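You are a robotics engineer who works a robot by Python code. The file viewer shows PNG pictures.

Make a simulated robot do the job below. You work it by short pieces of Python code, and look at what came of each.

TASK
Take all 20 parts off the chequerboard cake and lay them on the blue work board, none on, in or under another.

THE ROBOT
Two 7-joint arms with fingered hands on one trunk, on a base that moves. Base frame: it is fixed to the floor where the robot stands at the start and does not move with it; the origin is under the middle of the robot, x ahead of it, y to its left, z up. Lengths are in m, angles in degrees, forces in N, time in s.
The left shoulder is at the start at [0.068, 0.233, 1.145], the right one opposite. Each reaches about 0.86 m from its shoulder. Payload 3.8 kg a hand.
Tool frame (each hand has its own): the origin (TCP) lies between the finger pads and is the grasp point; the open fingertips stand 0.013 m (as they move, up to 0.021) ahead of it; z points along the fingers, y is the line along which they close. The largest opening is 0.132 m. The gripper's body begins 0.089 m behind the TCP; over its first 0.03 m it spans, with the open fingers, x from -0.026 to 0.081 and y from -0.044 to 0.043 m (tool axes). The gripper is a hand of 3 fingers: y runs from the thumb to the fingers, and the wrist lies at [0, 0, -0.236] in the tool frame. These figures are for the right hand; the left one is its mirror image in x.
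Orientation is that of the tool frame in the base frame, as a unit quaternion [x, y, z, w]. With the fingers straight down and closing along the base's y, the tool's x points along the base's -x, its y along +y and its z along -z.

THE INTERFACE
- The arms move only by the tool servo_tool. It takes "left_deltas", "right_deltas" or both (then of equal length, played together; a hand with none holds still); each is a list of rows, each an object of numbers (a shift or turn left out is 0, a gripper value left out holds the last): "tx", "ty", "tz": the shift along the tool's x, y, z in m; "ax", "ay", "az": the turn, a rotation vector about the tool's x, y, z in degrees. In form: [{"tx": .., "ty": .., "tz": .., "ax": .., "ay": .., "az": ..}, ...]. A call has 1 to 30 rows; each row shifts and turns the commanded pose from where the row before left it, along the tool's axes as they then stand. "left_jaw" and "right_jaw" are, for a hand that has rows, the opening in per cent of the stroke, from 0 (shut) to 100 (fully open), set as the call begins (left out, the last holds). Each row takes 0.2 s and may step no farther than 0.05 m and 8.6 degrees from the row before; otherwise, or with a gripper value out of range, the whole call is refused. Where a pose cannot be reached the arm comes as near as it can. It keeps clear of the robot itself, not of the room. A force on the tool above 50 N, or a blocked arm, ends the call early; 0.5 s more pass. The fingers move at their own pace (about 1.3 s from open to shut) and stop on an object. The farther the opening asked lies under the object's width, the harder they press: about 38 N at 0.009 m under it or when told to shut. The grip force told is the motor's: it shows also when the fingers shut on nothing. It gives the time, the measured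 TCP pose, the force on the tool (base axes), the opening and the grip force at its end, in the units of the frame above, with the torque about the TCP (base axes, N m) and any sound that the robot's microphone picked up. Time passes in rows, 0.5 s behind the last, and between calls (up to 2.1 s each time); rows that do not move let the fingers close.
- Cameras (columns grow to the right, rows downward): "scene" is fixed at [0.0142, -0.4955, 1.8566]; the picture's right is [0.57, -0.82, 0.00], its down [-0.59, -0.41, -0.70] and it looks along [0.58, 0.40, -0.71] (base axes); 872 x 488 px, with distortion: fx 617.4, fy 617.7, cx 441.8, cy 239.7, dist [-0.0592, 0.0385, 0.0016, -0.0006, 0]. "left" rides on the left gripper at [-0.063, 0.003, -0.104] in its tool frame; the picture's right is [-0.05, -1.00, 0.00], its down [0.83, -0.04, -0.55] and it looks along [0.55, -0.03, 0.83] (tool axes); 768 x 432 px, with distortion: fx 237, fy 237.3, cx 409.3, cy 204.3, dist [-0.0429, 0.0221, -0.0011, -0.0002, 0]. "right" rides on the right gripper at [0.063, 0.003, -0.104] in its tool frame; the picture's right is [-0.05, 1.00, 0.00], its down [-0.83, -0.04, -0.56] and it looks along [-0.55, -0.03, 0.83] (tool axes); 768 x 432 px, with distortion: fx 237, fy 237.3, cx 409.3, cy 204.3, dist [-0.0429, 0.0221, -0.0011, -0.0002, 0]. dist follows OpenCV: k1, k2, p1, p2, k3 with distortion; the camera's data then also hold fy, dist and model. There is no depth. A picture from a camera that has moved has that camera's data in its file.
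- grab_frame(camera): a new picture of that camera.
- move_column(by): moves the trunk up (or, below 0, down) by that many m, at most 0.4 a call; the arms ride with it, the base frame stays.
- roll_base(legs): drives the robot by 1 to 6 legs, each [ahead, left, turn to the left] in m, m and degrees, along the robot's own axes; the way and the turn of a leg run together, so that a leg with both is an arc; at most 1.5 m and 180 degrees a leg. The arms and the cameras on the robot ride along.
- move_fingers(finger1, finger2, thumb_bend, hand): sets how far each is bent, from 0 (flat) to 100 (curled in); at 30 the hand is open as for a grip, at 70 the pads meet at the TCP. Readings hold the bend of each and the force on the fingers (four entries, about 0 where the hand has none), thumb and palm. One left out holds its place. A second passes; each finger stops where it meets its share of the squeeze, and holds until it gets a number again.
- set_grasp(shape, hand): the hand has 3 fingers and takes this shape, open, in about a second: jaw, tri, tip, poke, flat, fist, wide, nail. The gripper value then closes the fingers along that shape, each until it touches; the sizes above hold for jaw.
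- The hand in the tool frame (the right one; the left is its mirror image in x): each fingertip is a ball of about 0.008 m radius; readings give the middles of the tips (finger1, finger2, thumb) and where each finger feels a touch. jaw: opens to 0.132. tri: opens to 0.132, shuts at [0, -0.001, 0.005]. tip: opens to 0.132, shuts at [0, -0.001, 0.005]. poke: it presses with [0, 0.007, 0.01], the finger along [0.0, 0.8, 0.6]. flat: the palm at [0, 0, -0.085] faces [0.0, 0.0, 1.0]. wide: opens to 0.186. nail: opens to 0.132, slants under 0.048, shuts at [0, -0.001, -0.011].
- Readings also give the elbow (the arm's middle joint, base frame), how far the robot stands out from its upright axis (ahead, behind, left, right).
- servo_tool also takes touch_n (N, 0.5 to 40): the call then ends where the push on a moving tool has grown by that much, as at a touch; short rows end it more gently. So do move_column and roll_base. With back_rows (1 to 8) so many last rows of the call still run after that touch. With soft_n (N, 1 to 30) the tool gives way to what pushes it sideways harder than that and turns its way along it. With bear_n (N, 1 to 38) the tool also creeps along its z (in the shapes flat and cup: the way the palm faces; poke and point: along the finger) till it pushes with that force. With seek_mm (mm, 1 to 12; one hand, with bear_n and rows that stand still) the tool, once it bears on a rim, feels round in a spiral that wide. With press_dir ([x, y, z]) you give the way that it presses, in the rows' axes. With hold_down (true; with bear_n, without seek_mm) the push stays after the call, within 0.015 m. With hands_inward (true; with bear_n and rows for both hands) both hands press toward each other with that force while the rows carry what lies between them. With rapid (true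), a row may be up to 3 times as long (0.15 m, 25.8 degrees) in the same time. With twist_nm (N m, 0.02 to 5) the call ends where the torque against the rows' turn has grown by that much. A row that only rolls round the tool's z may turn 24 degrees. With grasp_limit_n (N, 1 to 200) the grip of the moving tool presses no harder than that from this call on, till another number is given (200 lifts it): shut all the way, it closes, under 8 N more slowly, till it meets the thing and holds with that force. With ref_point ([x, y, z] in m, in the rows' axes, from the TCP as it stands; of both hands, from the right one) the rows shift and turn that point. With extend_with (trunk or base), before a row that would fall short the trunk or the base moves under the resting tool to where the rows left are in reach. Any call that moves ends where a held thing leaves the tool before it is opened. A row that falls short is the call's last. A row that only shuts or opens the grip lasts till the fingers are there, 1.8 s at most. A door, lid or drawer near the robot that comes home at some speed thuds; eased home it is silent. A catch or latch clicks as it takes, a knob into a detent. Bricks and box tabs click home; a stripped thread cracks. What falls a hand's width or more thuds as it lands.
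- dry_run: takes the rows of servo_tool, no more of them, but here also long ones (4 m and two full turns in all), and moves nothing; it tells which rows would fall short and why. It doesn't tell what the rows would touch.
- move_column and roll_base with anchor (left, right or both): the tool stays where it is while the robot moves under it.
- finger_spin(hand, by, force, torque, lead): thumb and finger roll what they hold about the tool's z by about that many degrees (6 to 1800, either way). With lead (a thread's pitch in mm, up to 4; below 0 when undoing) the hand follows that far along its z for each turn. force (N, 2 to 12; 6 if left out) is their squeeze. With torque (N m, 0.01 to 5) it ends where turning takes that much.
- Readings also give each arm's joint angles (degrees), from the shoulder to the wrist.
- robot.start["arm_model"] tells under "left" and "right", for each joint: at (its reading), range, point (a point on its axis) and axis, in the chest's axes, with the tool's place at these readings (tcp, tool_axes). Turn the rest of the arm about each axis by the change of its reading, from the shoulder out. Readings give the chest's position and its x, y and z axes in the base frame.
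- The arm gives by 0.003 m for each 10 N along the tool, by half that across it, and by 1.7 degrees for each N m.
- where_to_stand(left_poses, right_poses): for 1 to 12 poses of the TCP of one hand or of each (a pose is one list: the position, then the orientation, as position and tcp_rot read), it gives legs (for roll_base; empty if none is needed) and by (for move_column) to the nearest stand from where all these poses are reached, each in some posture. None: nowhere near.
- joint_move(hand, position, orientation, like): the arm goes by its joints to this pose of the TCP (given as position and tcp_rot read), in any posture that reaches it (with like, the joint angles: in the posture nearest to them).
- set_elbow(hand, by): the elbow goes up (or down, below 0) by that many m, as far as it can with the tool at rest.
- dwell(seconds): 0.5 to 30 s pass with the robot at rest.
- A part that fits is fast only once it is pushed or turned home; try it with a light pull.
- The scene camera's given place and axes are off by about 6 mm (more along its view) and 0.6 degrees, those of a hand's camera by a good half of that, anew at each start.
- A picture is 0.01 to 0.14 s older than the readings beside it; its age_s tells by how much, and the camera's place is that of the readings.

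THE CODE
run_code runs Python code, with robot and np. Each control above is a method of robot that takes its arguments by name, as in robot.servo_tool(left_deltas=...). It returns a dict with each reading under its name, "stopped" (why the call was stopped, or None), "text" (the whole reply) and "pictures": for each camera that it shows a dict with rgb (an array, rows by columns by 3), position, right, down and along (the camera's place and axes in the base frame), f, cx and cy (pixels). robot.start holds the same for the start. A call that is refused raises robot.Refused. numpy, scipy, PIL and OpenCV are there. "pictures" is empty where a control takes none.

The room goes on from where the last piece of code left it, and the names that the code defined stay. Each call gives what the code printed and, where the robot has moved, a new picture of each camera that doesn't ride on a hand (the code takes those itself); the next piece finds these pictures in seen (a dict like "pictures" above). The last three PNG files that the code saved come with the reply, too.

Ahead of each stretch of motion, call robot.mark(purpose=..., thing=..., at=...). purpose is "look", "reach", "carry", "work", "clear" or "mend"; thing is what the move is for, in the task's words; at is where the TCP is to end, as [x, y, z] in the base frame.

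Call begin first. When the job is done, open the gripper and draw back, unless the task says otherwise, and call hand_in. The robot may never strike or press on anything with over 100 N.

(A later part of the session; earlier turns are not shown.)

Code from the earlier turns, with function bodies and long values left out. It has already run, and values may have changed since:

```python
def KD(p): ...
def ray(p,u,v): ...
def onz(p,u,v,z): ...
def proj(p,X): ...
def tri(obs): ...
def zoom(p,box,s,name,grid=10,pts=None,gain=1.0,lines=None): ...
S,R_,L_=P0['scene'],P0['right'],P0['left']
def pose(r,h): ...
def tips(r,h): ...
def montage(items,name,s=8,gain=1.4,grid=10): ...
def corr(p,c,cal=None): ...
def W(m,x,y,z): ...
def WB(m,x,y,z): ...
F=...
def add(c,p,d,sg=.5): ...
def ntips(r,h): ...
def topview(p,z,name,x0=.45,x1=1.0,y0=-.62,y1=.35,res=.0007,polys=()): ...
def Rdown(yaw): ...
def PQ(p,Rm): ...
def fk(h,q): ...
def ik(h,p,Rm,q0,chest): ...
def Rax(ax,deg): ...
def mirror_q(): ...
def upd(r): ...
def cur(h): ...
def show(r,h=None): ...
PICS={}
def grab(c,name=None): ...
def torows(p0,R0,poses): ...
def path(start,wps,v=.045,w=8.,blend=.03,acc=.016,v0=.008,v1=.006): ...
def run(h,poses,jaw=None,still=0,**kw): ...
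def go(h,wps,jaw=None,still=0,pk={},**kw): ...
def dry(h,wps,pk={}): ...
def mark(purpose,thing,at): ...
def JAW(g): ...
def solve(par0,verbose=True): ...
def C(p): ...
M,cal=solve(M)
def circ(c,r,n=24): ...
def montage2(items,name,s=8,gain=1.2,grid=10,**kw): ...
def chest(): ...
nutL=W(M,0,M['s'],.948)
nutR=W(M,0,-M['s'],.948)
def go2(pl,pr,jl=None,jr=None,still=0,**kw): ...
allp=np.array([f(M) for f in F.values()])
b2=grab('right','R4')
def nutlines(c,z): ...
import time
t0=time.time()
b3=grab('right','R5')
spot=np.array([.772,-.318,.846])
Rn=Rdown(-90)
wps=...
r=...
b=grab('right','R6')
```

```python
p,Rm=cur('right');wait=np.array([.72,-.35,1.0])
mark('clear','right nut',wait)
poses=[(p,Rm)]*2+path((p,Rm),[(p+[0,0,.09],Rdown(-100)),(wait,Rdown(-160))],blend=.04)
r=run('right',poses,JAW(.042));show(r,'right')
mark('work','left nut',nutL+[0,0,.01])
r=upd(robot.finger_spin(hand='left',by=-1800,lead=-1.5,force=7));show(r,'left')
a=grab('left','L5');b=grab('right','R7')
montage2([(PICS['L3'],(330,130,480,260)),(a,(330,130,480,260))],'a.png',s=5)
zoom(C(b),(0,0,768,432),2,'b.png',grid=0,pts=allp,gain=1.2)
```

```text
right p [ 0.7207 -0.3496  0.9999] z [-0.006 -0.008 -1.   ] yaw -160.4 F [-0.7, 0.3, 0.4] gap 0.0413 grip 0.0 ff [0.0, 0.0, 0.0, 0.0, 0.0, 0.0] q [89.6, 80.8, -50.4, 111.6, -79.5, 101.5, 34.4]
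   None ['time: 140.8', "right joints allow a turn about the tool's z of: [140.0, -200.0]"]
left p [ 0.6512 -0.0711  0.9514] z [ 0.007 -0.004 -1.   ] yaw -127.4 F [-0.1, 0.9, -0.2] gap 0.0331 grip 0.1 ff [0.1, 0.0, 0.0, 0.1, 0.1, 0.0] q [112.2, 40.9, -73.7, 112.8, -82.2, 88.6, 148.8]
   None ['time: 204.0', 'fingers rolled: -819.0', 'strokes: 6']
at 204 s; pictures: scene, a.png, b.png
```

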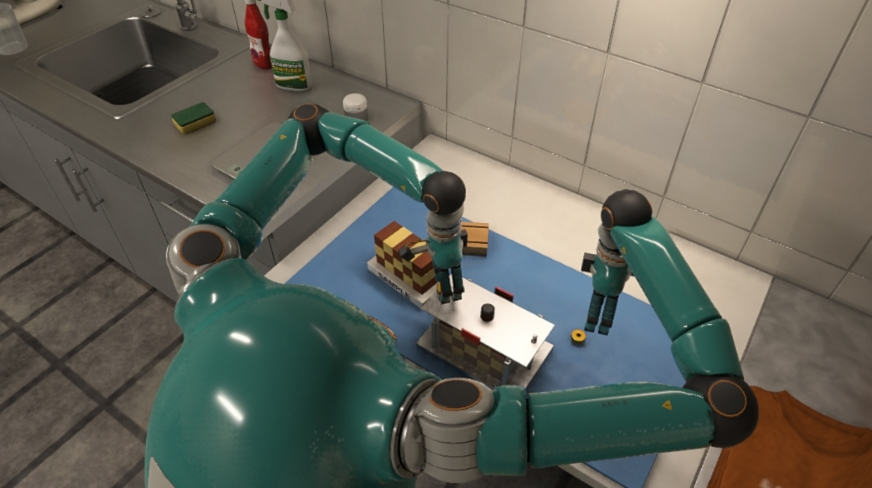

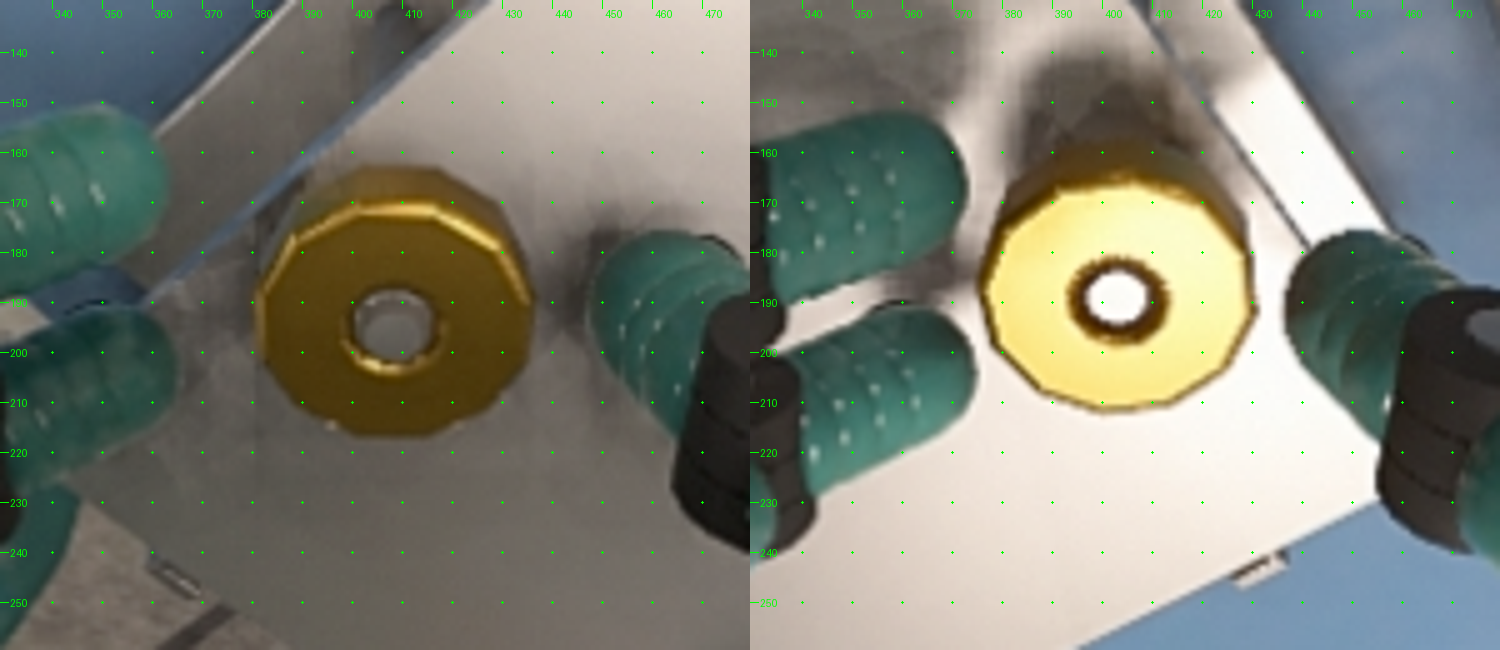

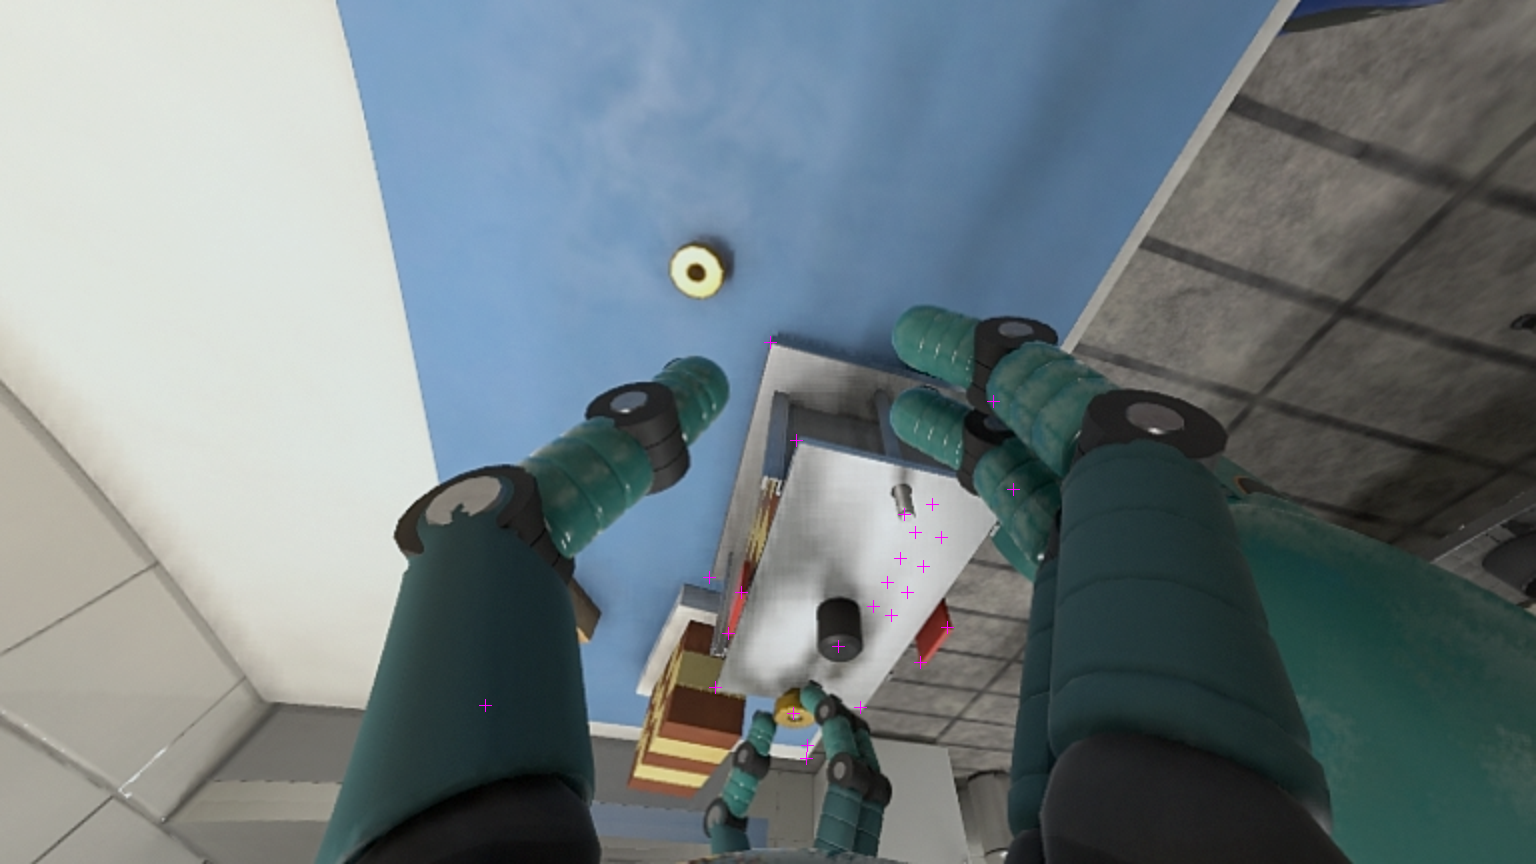

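```python
mark('work','left nut',nutL+[0,0,.01])
r=upd(robot.finger_spin(hand='left',by=-1800,lead=-1.25,force=7));show(r,'left')
a2=grab('left','L6')
montage2([(a,(330,130,480,260)),(a2,(330,130,480,260))],'a.png',s=5)
```

```text
left p [ 0.6515 -0.0678  0.9583] z [ 0.024 -0.001 -1.   ] yaw 74.5 F [-0.4, -0.5, -1.3] gap 0.0199 grip 23.7 ff [13.2, 11.9, 0.1, 0.0, 22.7, 0.2] q [105.0, 38.4, -63.7, 113.7, -86.8, 98.3, -7.6]
   it has come off its thread and is still held ['time: 298.0', 'fingers rolled: -803.0', 'strokes: 9', 'stopped: it has come off its thread and is still held']
at 298 s; pictures: scene, a.png
```

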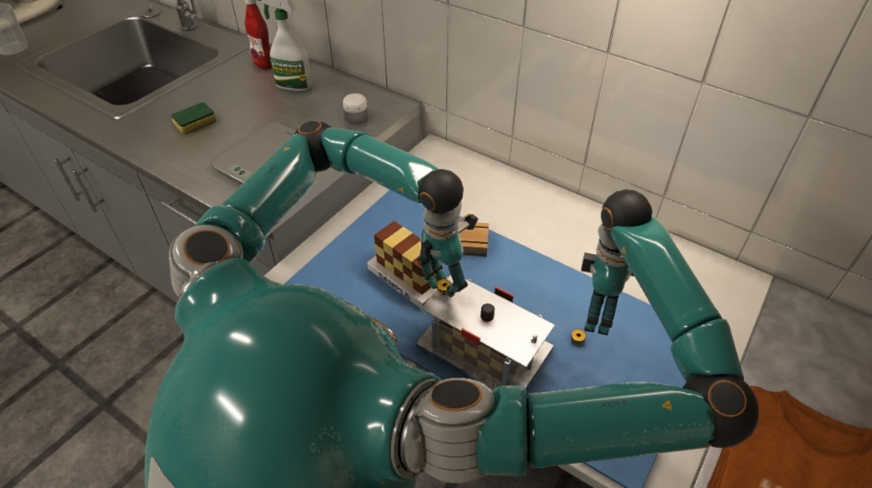

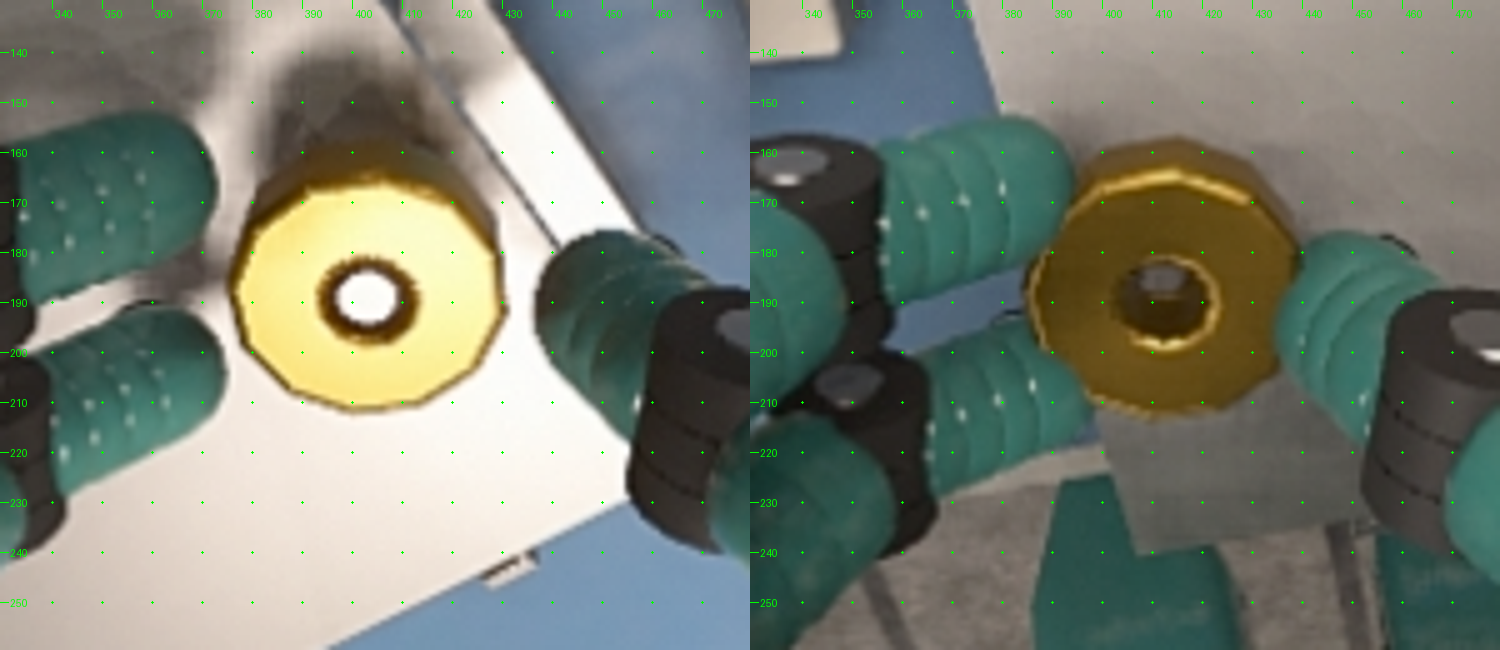

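```python
p,Rm=cur('left');spot=np.array([.598,.02,.846])
mark('carry','left nut',spot)
Rn=Rdown(165)
wps=[(np.array([p[0],p[1]-.002,.992]),Rdown(76)),(np.array([.598,.02,.985]),Rdown(140)),(spot+[0,0,.07],Rn),(spot+[0,0,.006],Rn)]
pk=dict(blend=[.012,.04,.03],v0=.004,acc=.012)
dry('left',wps,pk)
r=go('left',wps,pk=pk,grasp_limit_n=20);show(r,'left')
if not r['stopped']:
    r=upd(robot.servo_tool(left_deltas=[dict(tz=.002)]*5,touch_n=2.));show(r,'left')
a=grab('left','L7')
zoom(C(a),(0,0,768,432),2,'a.png',grid=0,pts=allp,gain=1.2)
```

```text
18 every row is in reach
left fingertips at the last pose, as now bent (base frame): [[0.588, 0.035, 0.847], [0.584, 0.011, 0.847], [0.62, 0.014, 0.849]]
left p [0.5972 0.0206 0.8507] z [-0.008  0.004 -1.   ] yaw 164.9 F [0.3, 0.7, -0.2] gap 0.0194 grip 14.2 ff [8.7, 7.1, 0.0, 0.1, 14.3, 0.1] q [94.1, 52.6, -76.5, 132.9, -98.2, 85.7, 85.7]
   None ['time: 302.0', "left joints allow a turn about the tool's z of: [260.0, -90.0]"]
left p [0.5971 0.0202 0.8447] z [-0.006  0.005 -1.   ] yaw 164.7 F [0.8, 0.1, 0.9] gap 0.0202 grip 15.8 ff [9.7, 8.2, 0.1, 0.0, 16.5, 0.0] q [93.5, 52.3, -77.0, 132.5, -99.2, 85.5, 85.6]
   stopped in row 5 (left hand): the force on the tool changed by as much as was asked; the commanded pose now lies on the row's line, as far along as the tool got ['time: 303.6', "left joints allow a turn about the tool's z of: [260.0, -90.0]", "stopped in row 5 (left hand): the force on the tool changed by as much as was asked; the commanded pose now lies on the row's line, as far along as the tool got"]
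at 304 s; pictures: scene, a.png
```

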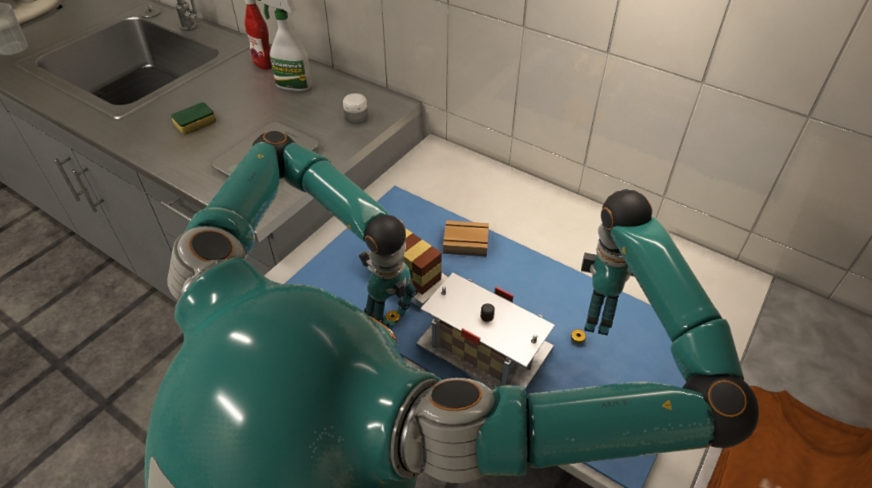

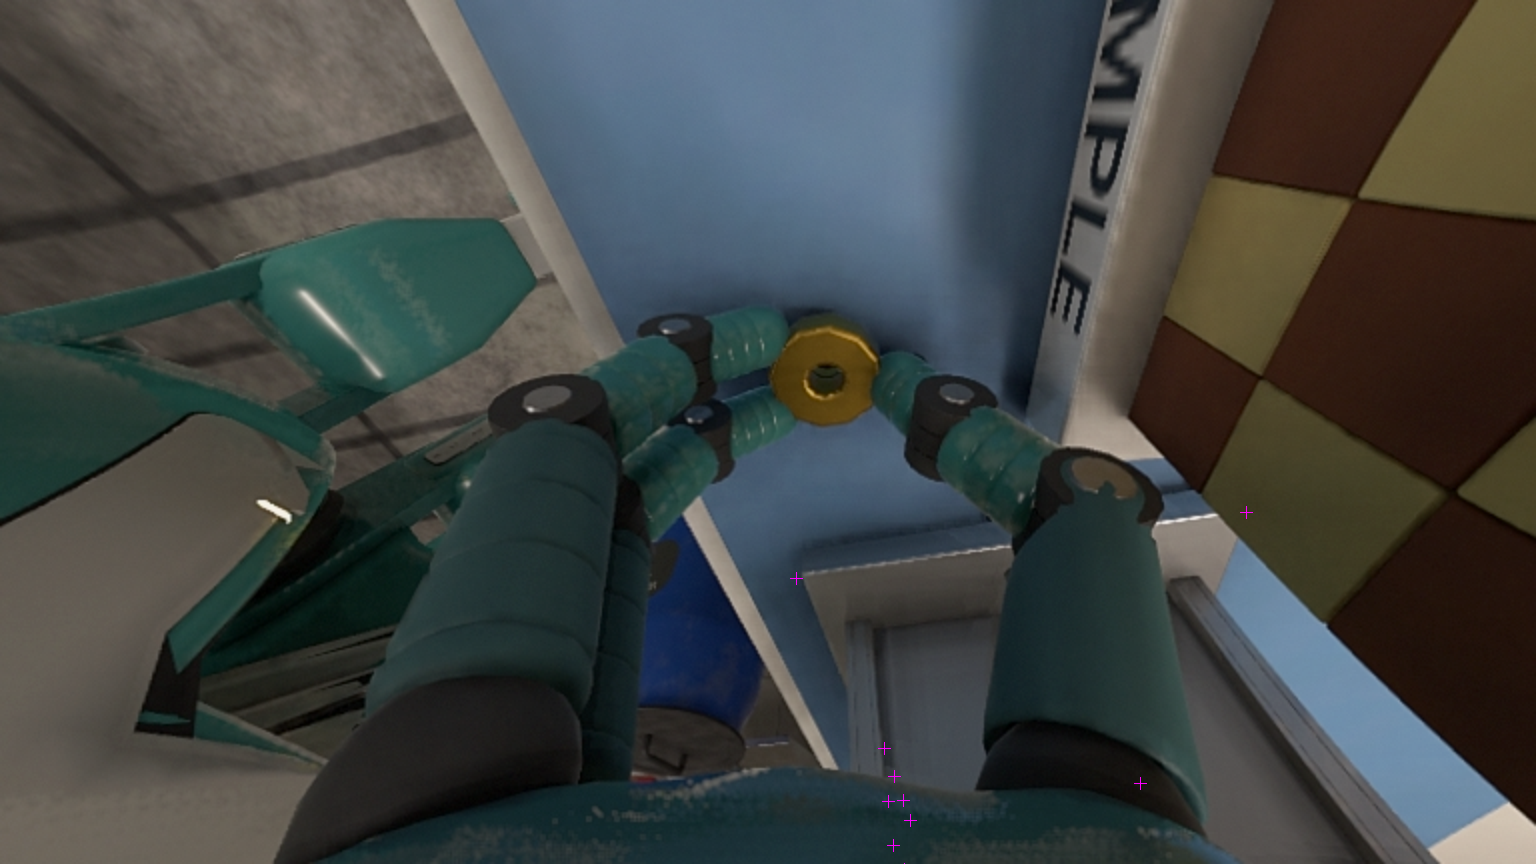

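```python
s=PICS['S1'];a1=PICS['L1b']
topview(C(a1),.853,'a.png',x0=.62,x1=.97,y0=-.10,y1=.31,res=.00035)
topview(C(s),.853,'b.png',x0=.62,x1=.97,y0=-.10,y1=.31,res=.00035)
print(tri([(C(a1),398.5,217.5),(C(s),422,303),(C(R_),512.5,284)]))
for u,v in [(115,0),(160,92),(205,178)]: print(onz(C(a1),u,v,M['Bz']))
print([F[k](M) for k in F if k.startswith('board')])
```

```text
(array([ 0.6581, -0.0137,  0.8522]), [0.0005, 0.0005, 0.0006])
[0.8999 0.2796 0.8288]
[0.8183 0.2863 0.8288]
[0.6996 0.2836 0.8288]
[array([0.5425, 0.2768, 0.8288]), array([0.9417, 0.2804, 0.8288]), array([ 0.55  , -0.5409,  0.8288]), array([ 0.9491, -0.5373,  0.8288])]
at 304 s; pictures: a.png, b.png
```

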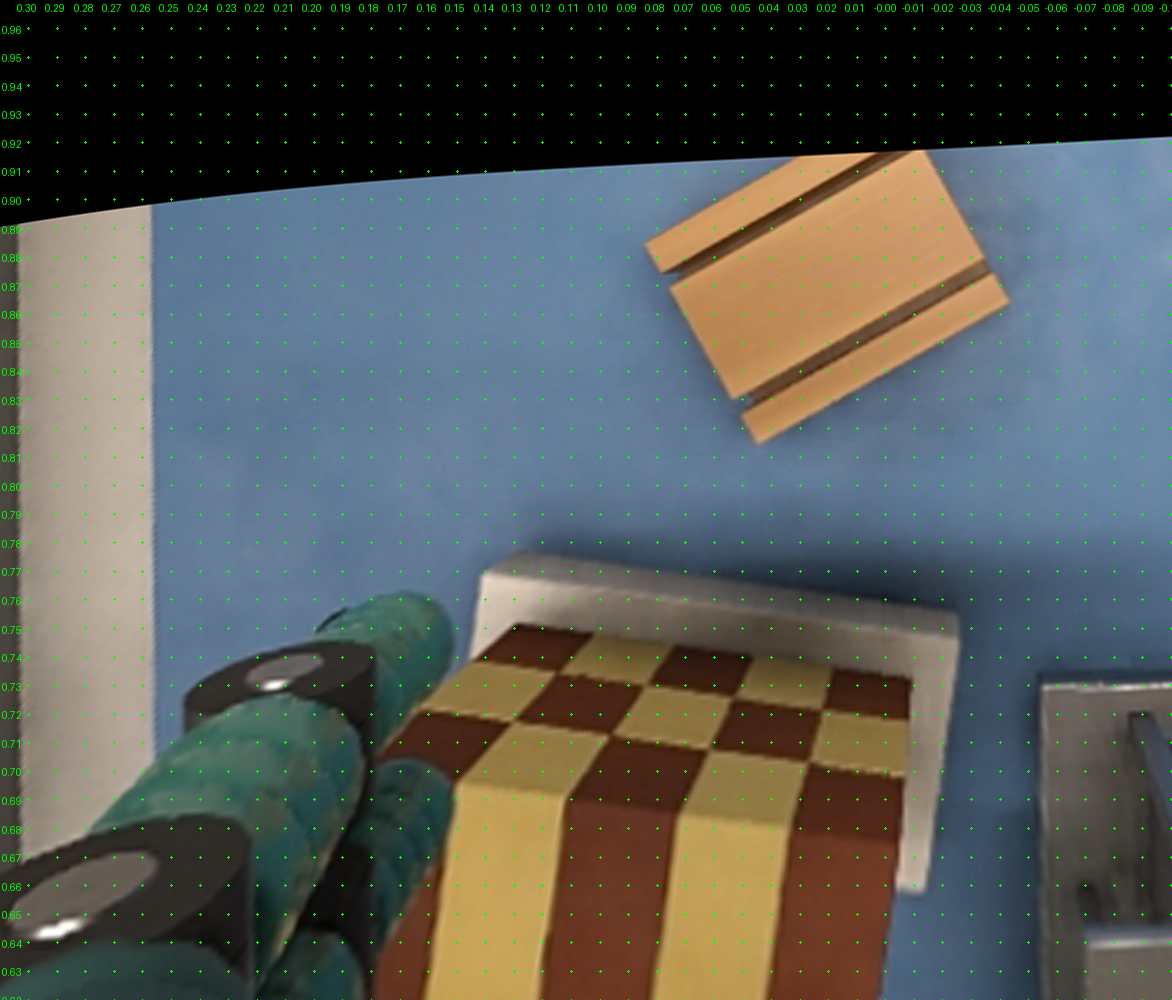

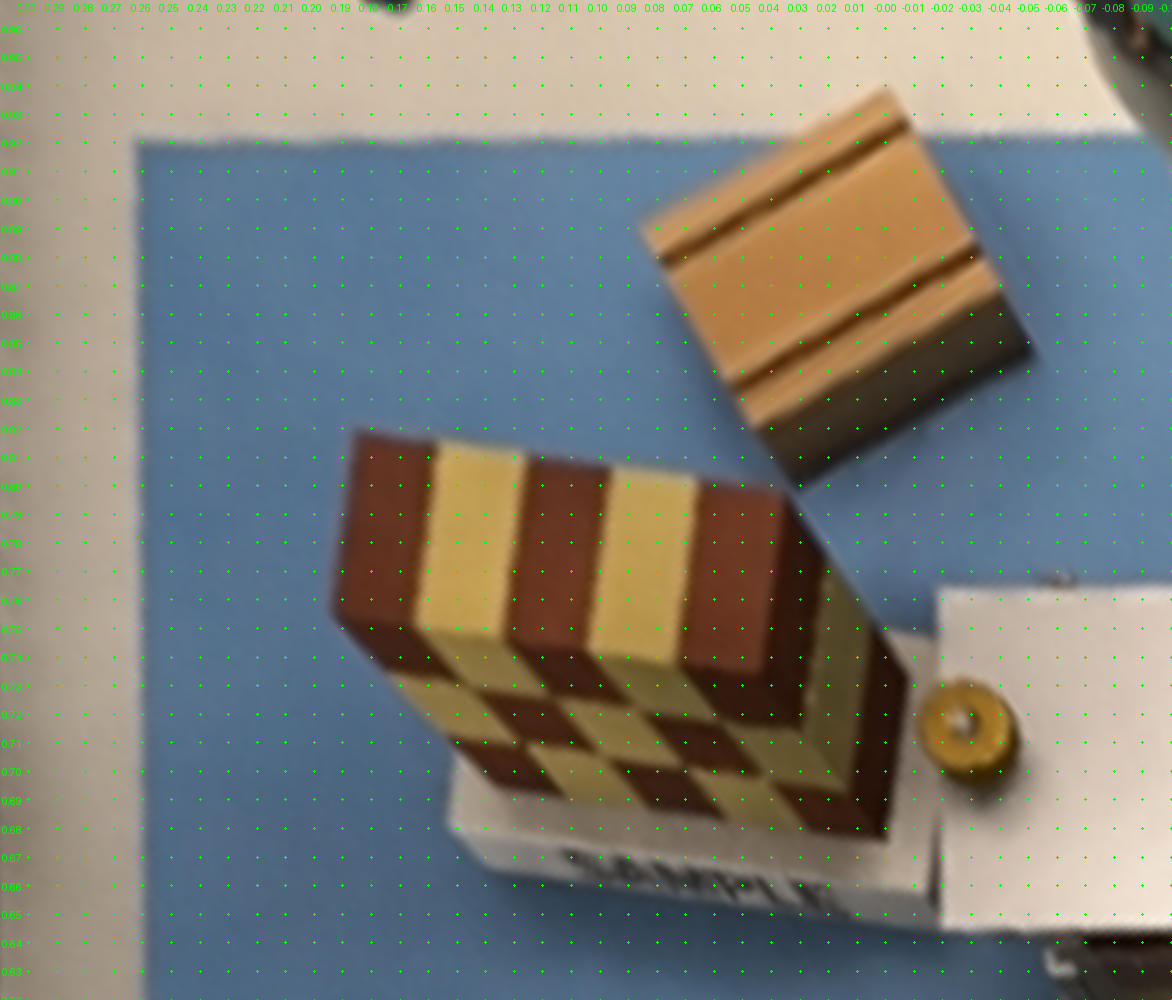

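```python
p,Rm=cur('left');knob=W(M,0,0,.950)
mark('clear','left nut',p+[0,0,.13])
Rk=Rdown(170)
poses=[(p,Rm)]*2+path((p,Rm),[(p+[0,0,.16],Rm),(knob+[0,0,.055],Rk),(knob,Rk)],blend=[.05,.03])
n=2+7
rows=torows(p,Rm,poses);print(len(rows))
mark('reach','lid',knob)
r=run('left',poses,JAW(.042));show(r,'left')
a=grab('left','L8')
zoom(C(a),(200,60,620,330),3,'a.png',grid=0,pts=allp,gain=1.2)
```

```text
15
left p [ 0.6528 -0.172   0.9514] z [ 0.004 -0.002 -1.   ] yaw 170.2 F [1.0, 0.1, 0.0] gap 0.042 grip 0.0 ff [0.0, 0.1, 0.1, 0.0, 0.0, 0.0] q [115.4, 23.2, -72.9, 95.7, -83.7, 90.7, 87.4]
   None ['time: 307.8', "left joints allow a turn about the tool's z of: [260.0, -80.0]"]
at 308 s; pictures: scene, a.png
```

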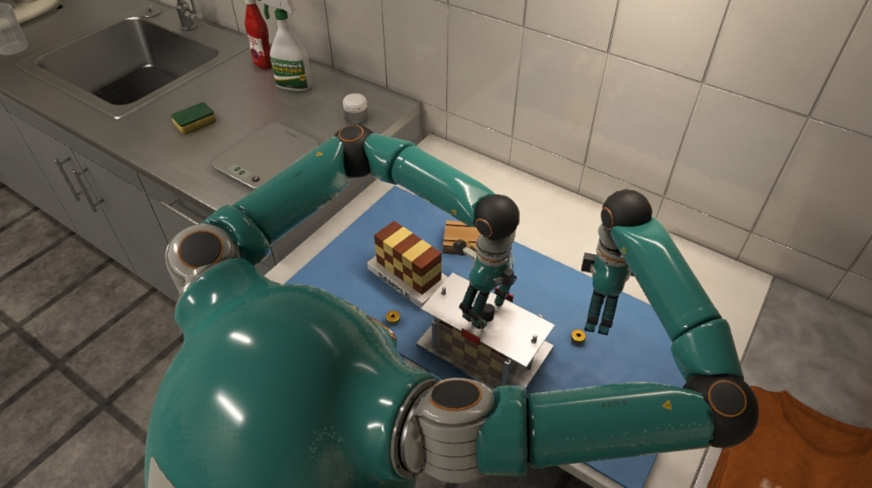

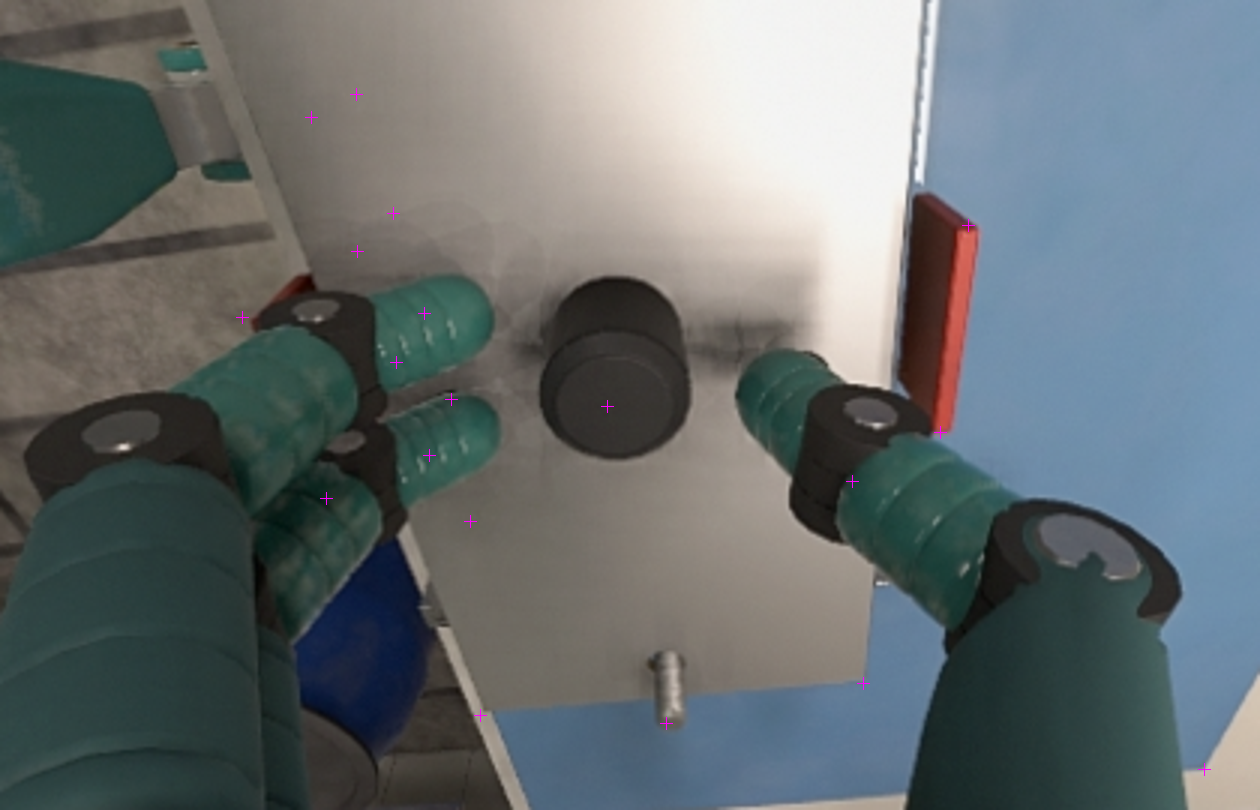

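```python
r=upd(robot.servo_tool(left_deltas=[dict(tx=0.)],left_jaw=0,grasp_limit_n=35));show(r,'left');print(r['left_fingertips'])
mark('carry','lid',[.81,.215,.851])
r=upd(robot.servo_tool(left_deltas=[dict(tz=-.003)]+[dict(tz=-.005)]*7,touch_n=16));show(r,'left')
a=grab('left','L9');b=grab('right','R9')
zoom(C(a),(0,0,768,432),2,'a.png',grid=0,pts=allp,gain=1.2)
zoom(C(b),(300,150,560,432),4,'b.png',grid=0,pts=allp,gain=1.2)
```

```text
left p [ 0.6529 -0.172   0.9514] z [ 0.004 -0.002 -1.   ] yaw 170.2 F [-0.1, -0.2, 0.1] gap 0.0164 grip 24.9 ff [12.0, 8.8, 0.0, 0.1, 20.1, 0.0] q [115.4, 23.2, -72.9, 95.7, -83.7, 90.7, 87.5]
   None ['time: 309.3', "left joints allow a turn about the tool's z of: [260.0, -80.0]"]
[[-0.0115, 0.0152, 0.0055], [0.0128, 0.0126, 0.0053], [-0.0002, -0.0175, 0.0048]]
left p [ 0.6516 -0.1731  0.9893] z [ 0.004 -0.002 -1.   ] yaw 170.2 F [1.0, 0.3, -3.4] gap 0.0161 grip 35.2 ff [19.4, 15.8, 0.1, 0.0, 33.2, 0.0] q [118.5, 23.9, -70.1, 94.5, -80.3, 93.6, 87.0]
   None ['time: 311.4', "left joints allow a turn about the tool's z of: [260.0, -130.0]"]
at 311 s; pictures: scene, a.png, b.png
```

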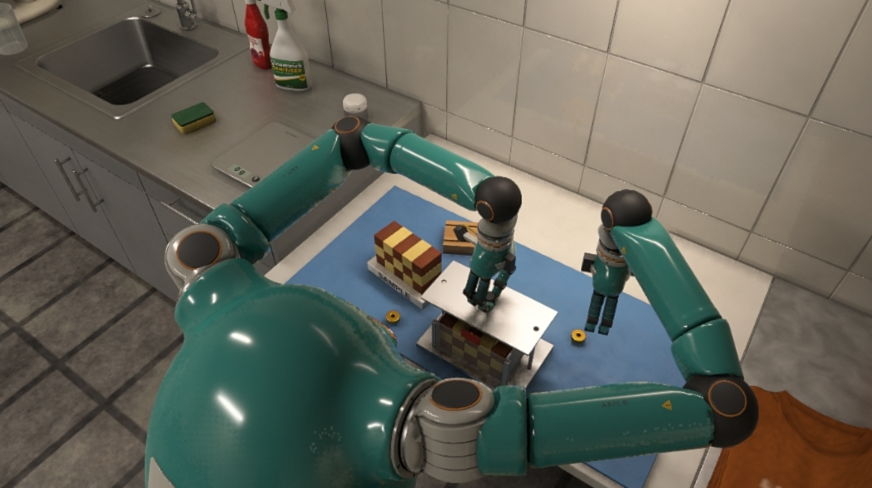

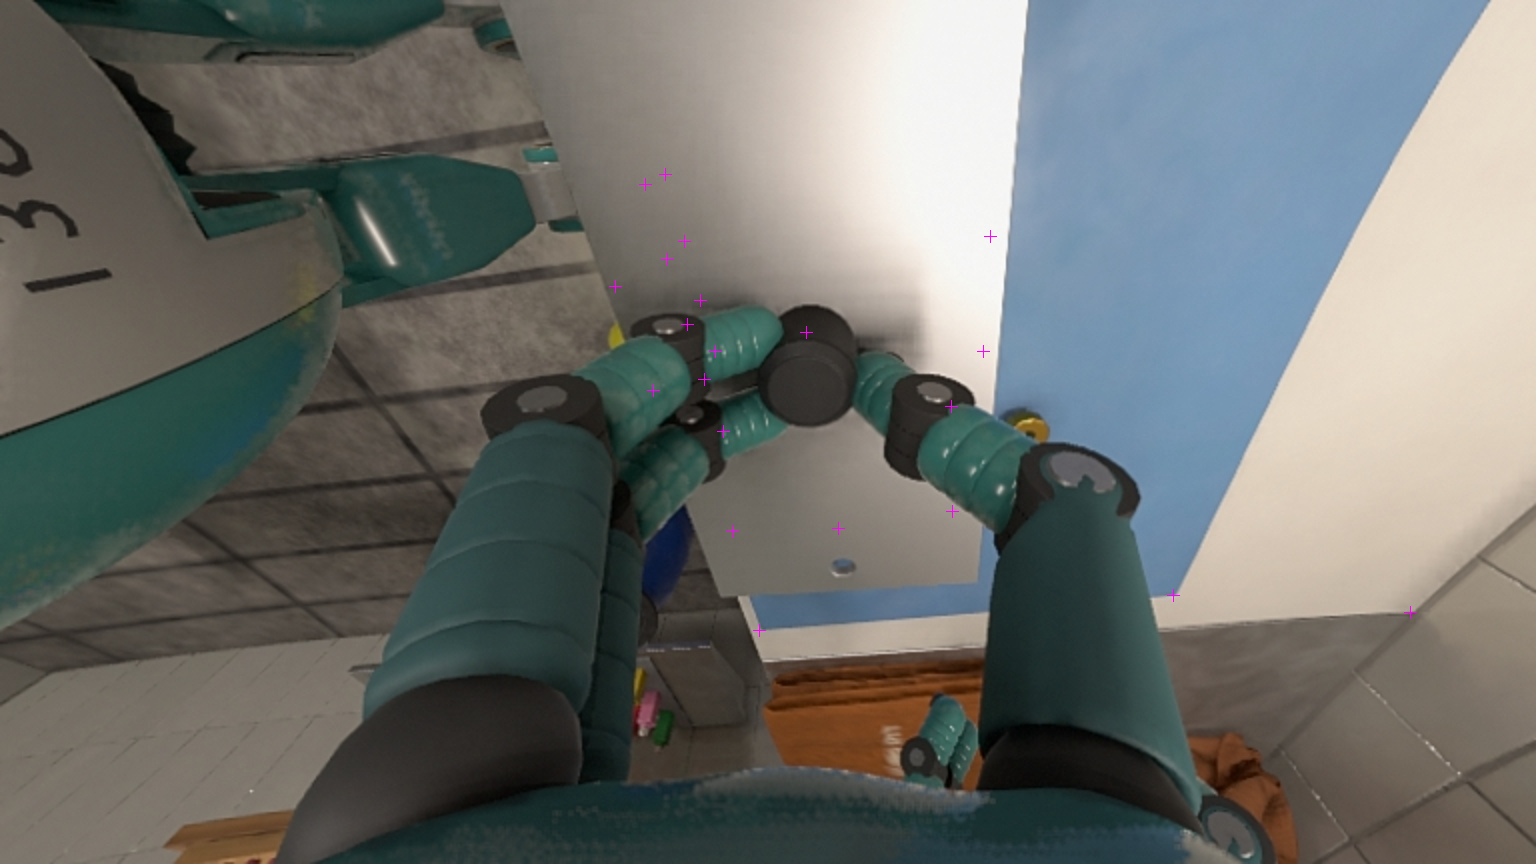

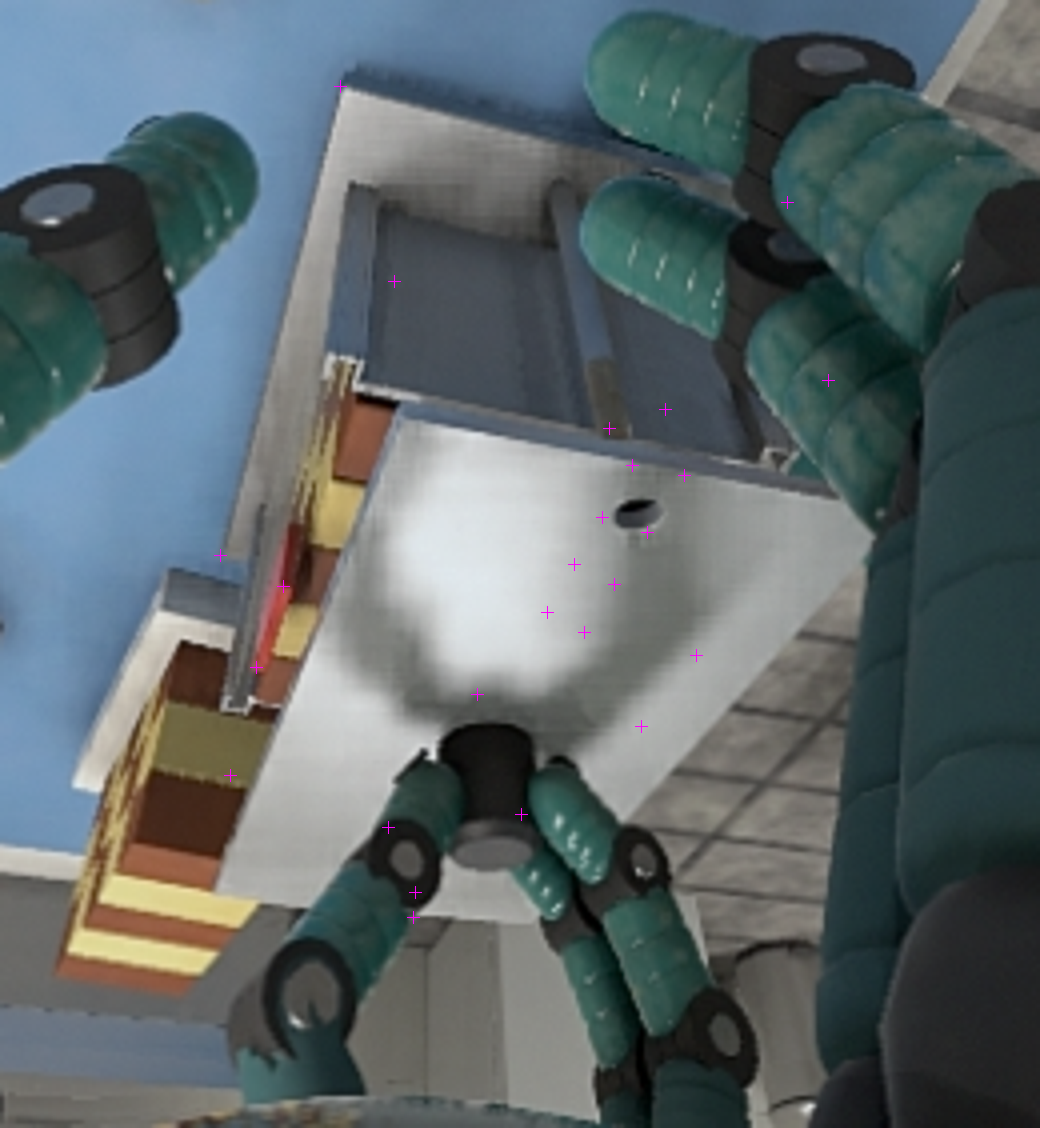

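```python
p,Rm=cur('left')
c1,c2=onz(C(a),360,298.5,.9700),onz(C(a),488.5,291,.9700);print(c1,c2,np.degrees(np.arctan2(*(c2-c1)[1::-1])))
Rl=Rax([0,0,1],-90)@Rdown(170.2)
lidspot=np.array([.81,.215,.852])
wps=[(p+[0.01,0.02,.02],Rax([0,0,1],-5)@Rdown(170.2)),(np.array([.81,.215,1.01]),Rl),(lidspot+[0,0,.03],Rl)]
pk=dict(blend=[.02,.03],v=.04,w=7,acc=.01,v0=.005,v1=.005)
dry('left',wps,pk)
r=go('left',wps,pk=pk);show(r,'left')
a=grab('left','L10');s=grab('scene','S10');b=grab('right','R10')
zoom(C(a),(0,0,768,432),2,'a.png',grid=50,pts=allp,gain=1.2)
zoom(C(b),(300,150,560,432),4,'b.png',grid=10,pts=allp,gain=1.2)
```

```text
[ 0.5982 -0.2846  0.97  ] [ 0.7093 -0.2883  0.97  ] -1.9030758659580325
21 every row is in reach
left fingertips at the last pose, as now bent (base frame): [[0.824, 0.231, 0.878], [0.8, 0.233, 0.878], [0.806, 0.201, 0.88]]
left p [0.8083 0.2179 0.8828] z [-0.002  0.002 -1.   ] yaw 80.2 F [0.5, -0.1, -3.6] gap 0.0169 grip 34.7 ff [19.6, 15.8, 0.0, 0.0, 33.0, 0.1] q [86.0, 68.9, -62.4, 92.0, -91.5, 88.9, -57.3]
   None ['time: 316.1', "left joints allow a turn about the tool's z of: [110.0, -230.0]"]
at 316 s; pictures: scene, a.png, b.png
```

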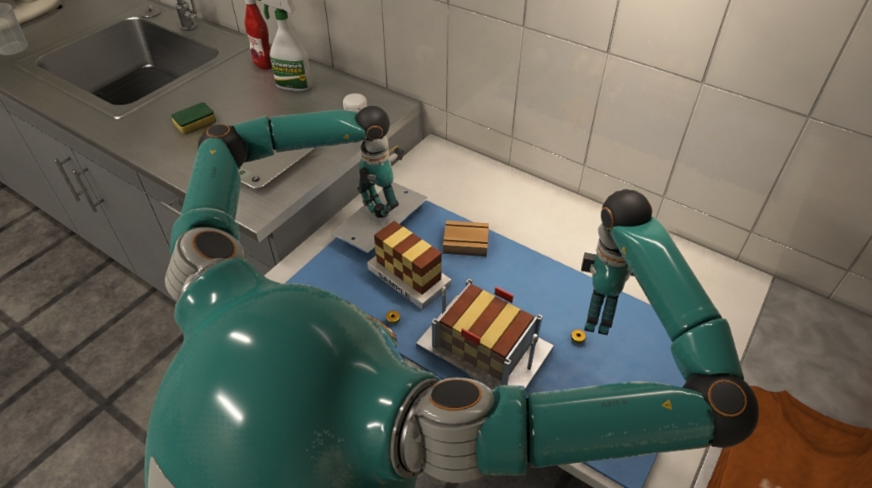

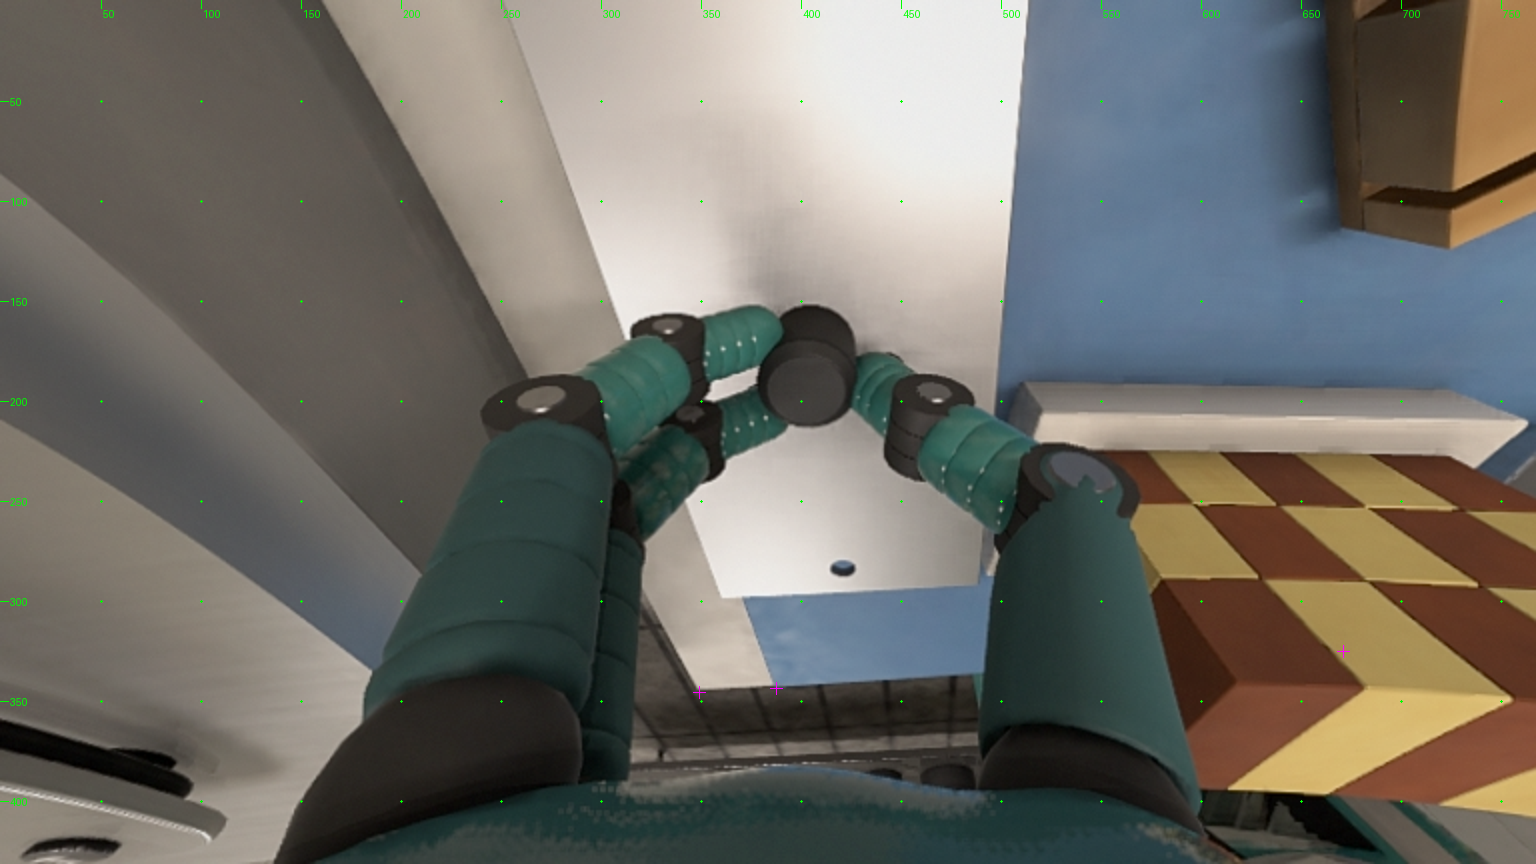

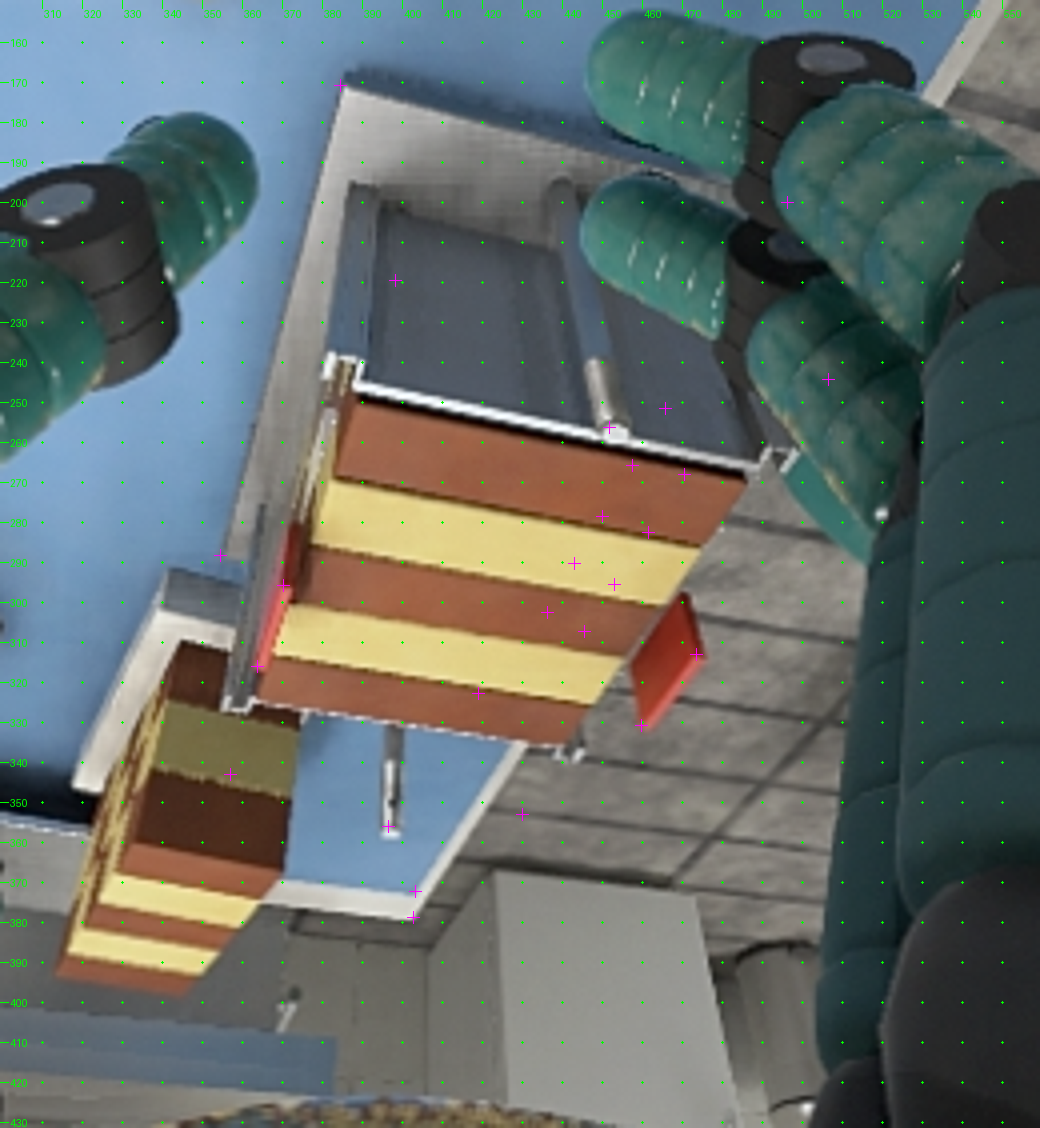

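```python
zl=cur('left')[0][2]-.0195
for n,(u,v,z) in dict(lidNL=(360.5,298.5,zl),lidNR=(488.3,291.5,zl),lidL=(255,15,zl),lidL2=(305,150,zl),lidR=(513,5,zl),lidR2=(499,180,zl),edge=(371,298,.8288),corner=(387,342,.8288),plFL=(521.5,206,.8525),plFLb=(513,190.5,.8288),plNL=(492.5,287,.8525)).items(): print(n,onz(C(a),u,v,z))
```

```text
lidNL [0.6954 0.272  0.8633]
lidNR [0.6925 0.1619 0.8633]
lidL [0.8904 0.2712 0.8633]
lidL2 [0.831  0.2713 0.8633]
lidR [0.8811 0.1644 0.8633]
lidR2 [0.7996 0.1631 0.8633]
edge [0.6464 0.2778 0.8288]
corner [0.5472 0.2769 0.8288]
plFL [0.771  0.1416 0.8525]
plFLb [0.7692 0.1388 0.8288]
plNL [0.6832 0.1546 0.8525]
at 316 s; pictures: none, as the robot has not moved
```

```python
p,Rm=cur('left')
poses=[(p+[0,-.001*min(1,i/3),-d],Rm) for i,d in enumerate([.005,.01,.015,.02,.024,.027,.029,.031,.033,.035,.037],1)]
r=run('left',poses,touch_n=4.);show(r,'left')
s=grab('scene','S11');b=PICS['R10']
zoom(C(s),(405,262,565,408),8,'a.png',gain=1.3,pts=allp)
topview(C(b),.925,'b.png',x0=.56,x1=.74,y0=-.29,y1=-.05,res=.0002)
```

```text
left p [0.8101 0.2164 0.853 ] z [ 0.002  0.004 -1.   ] yaw 80.4 F [-0.1, -0.5, -1.1] gap 0.017 grip 35.0 ff [20.0, 16.6, 0.0, 0.0, 33.8, 0.1] q [84.5, 67.6, -64.9, 91.0, -93.2, 85.4, -57.4]
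   stopped in row 9 (left hand): the force on the tool changed by as much as was asked; the commanded pose now lies on the row's line, as far along as the tool got ['time: 318.5', "left joints allow a turn about the tool's z of: [110.0, -230.0]", "stopped in row 9 (left hand): the force on the tool changed by as much as was asked; the commanded pose now lies on the row's line, as far along as the tool got"]
at 318 s; pictures: scene, a.png, b.png
```

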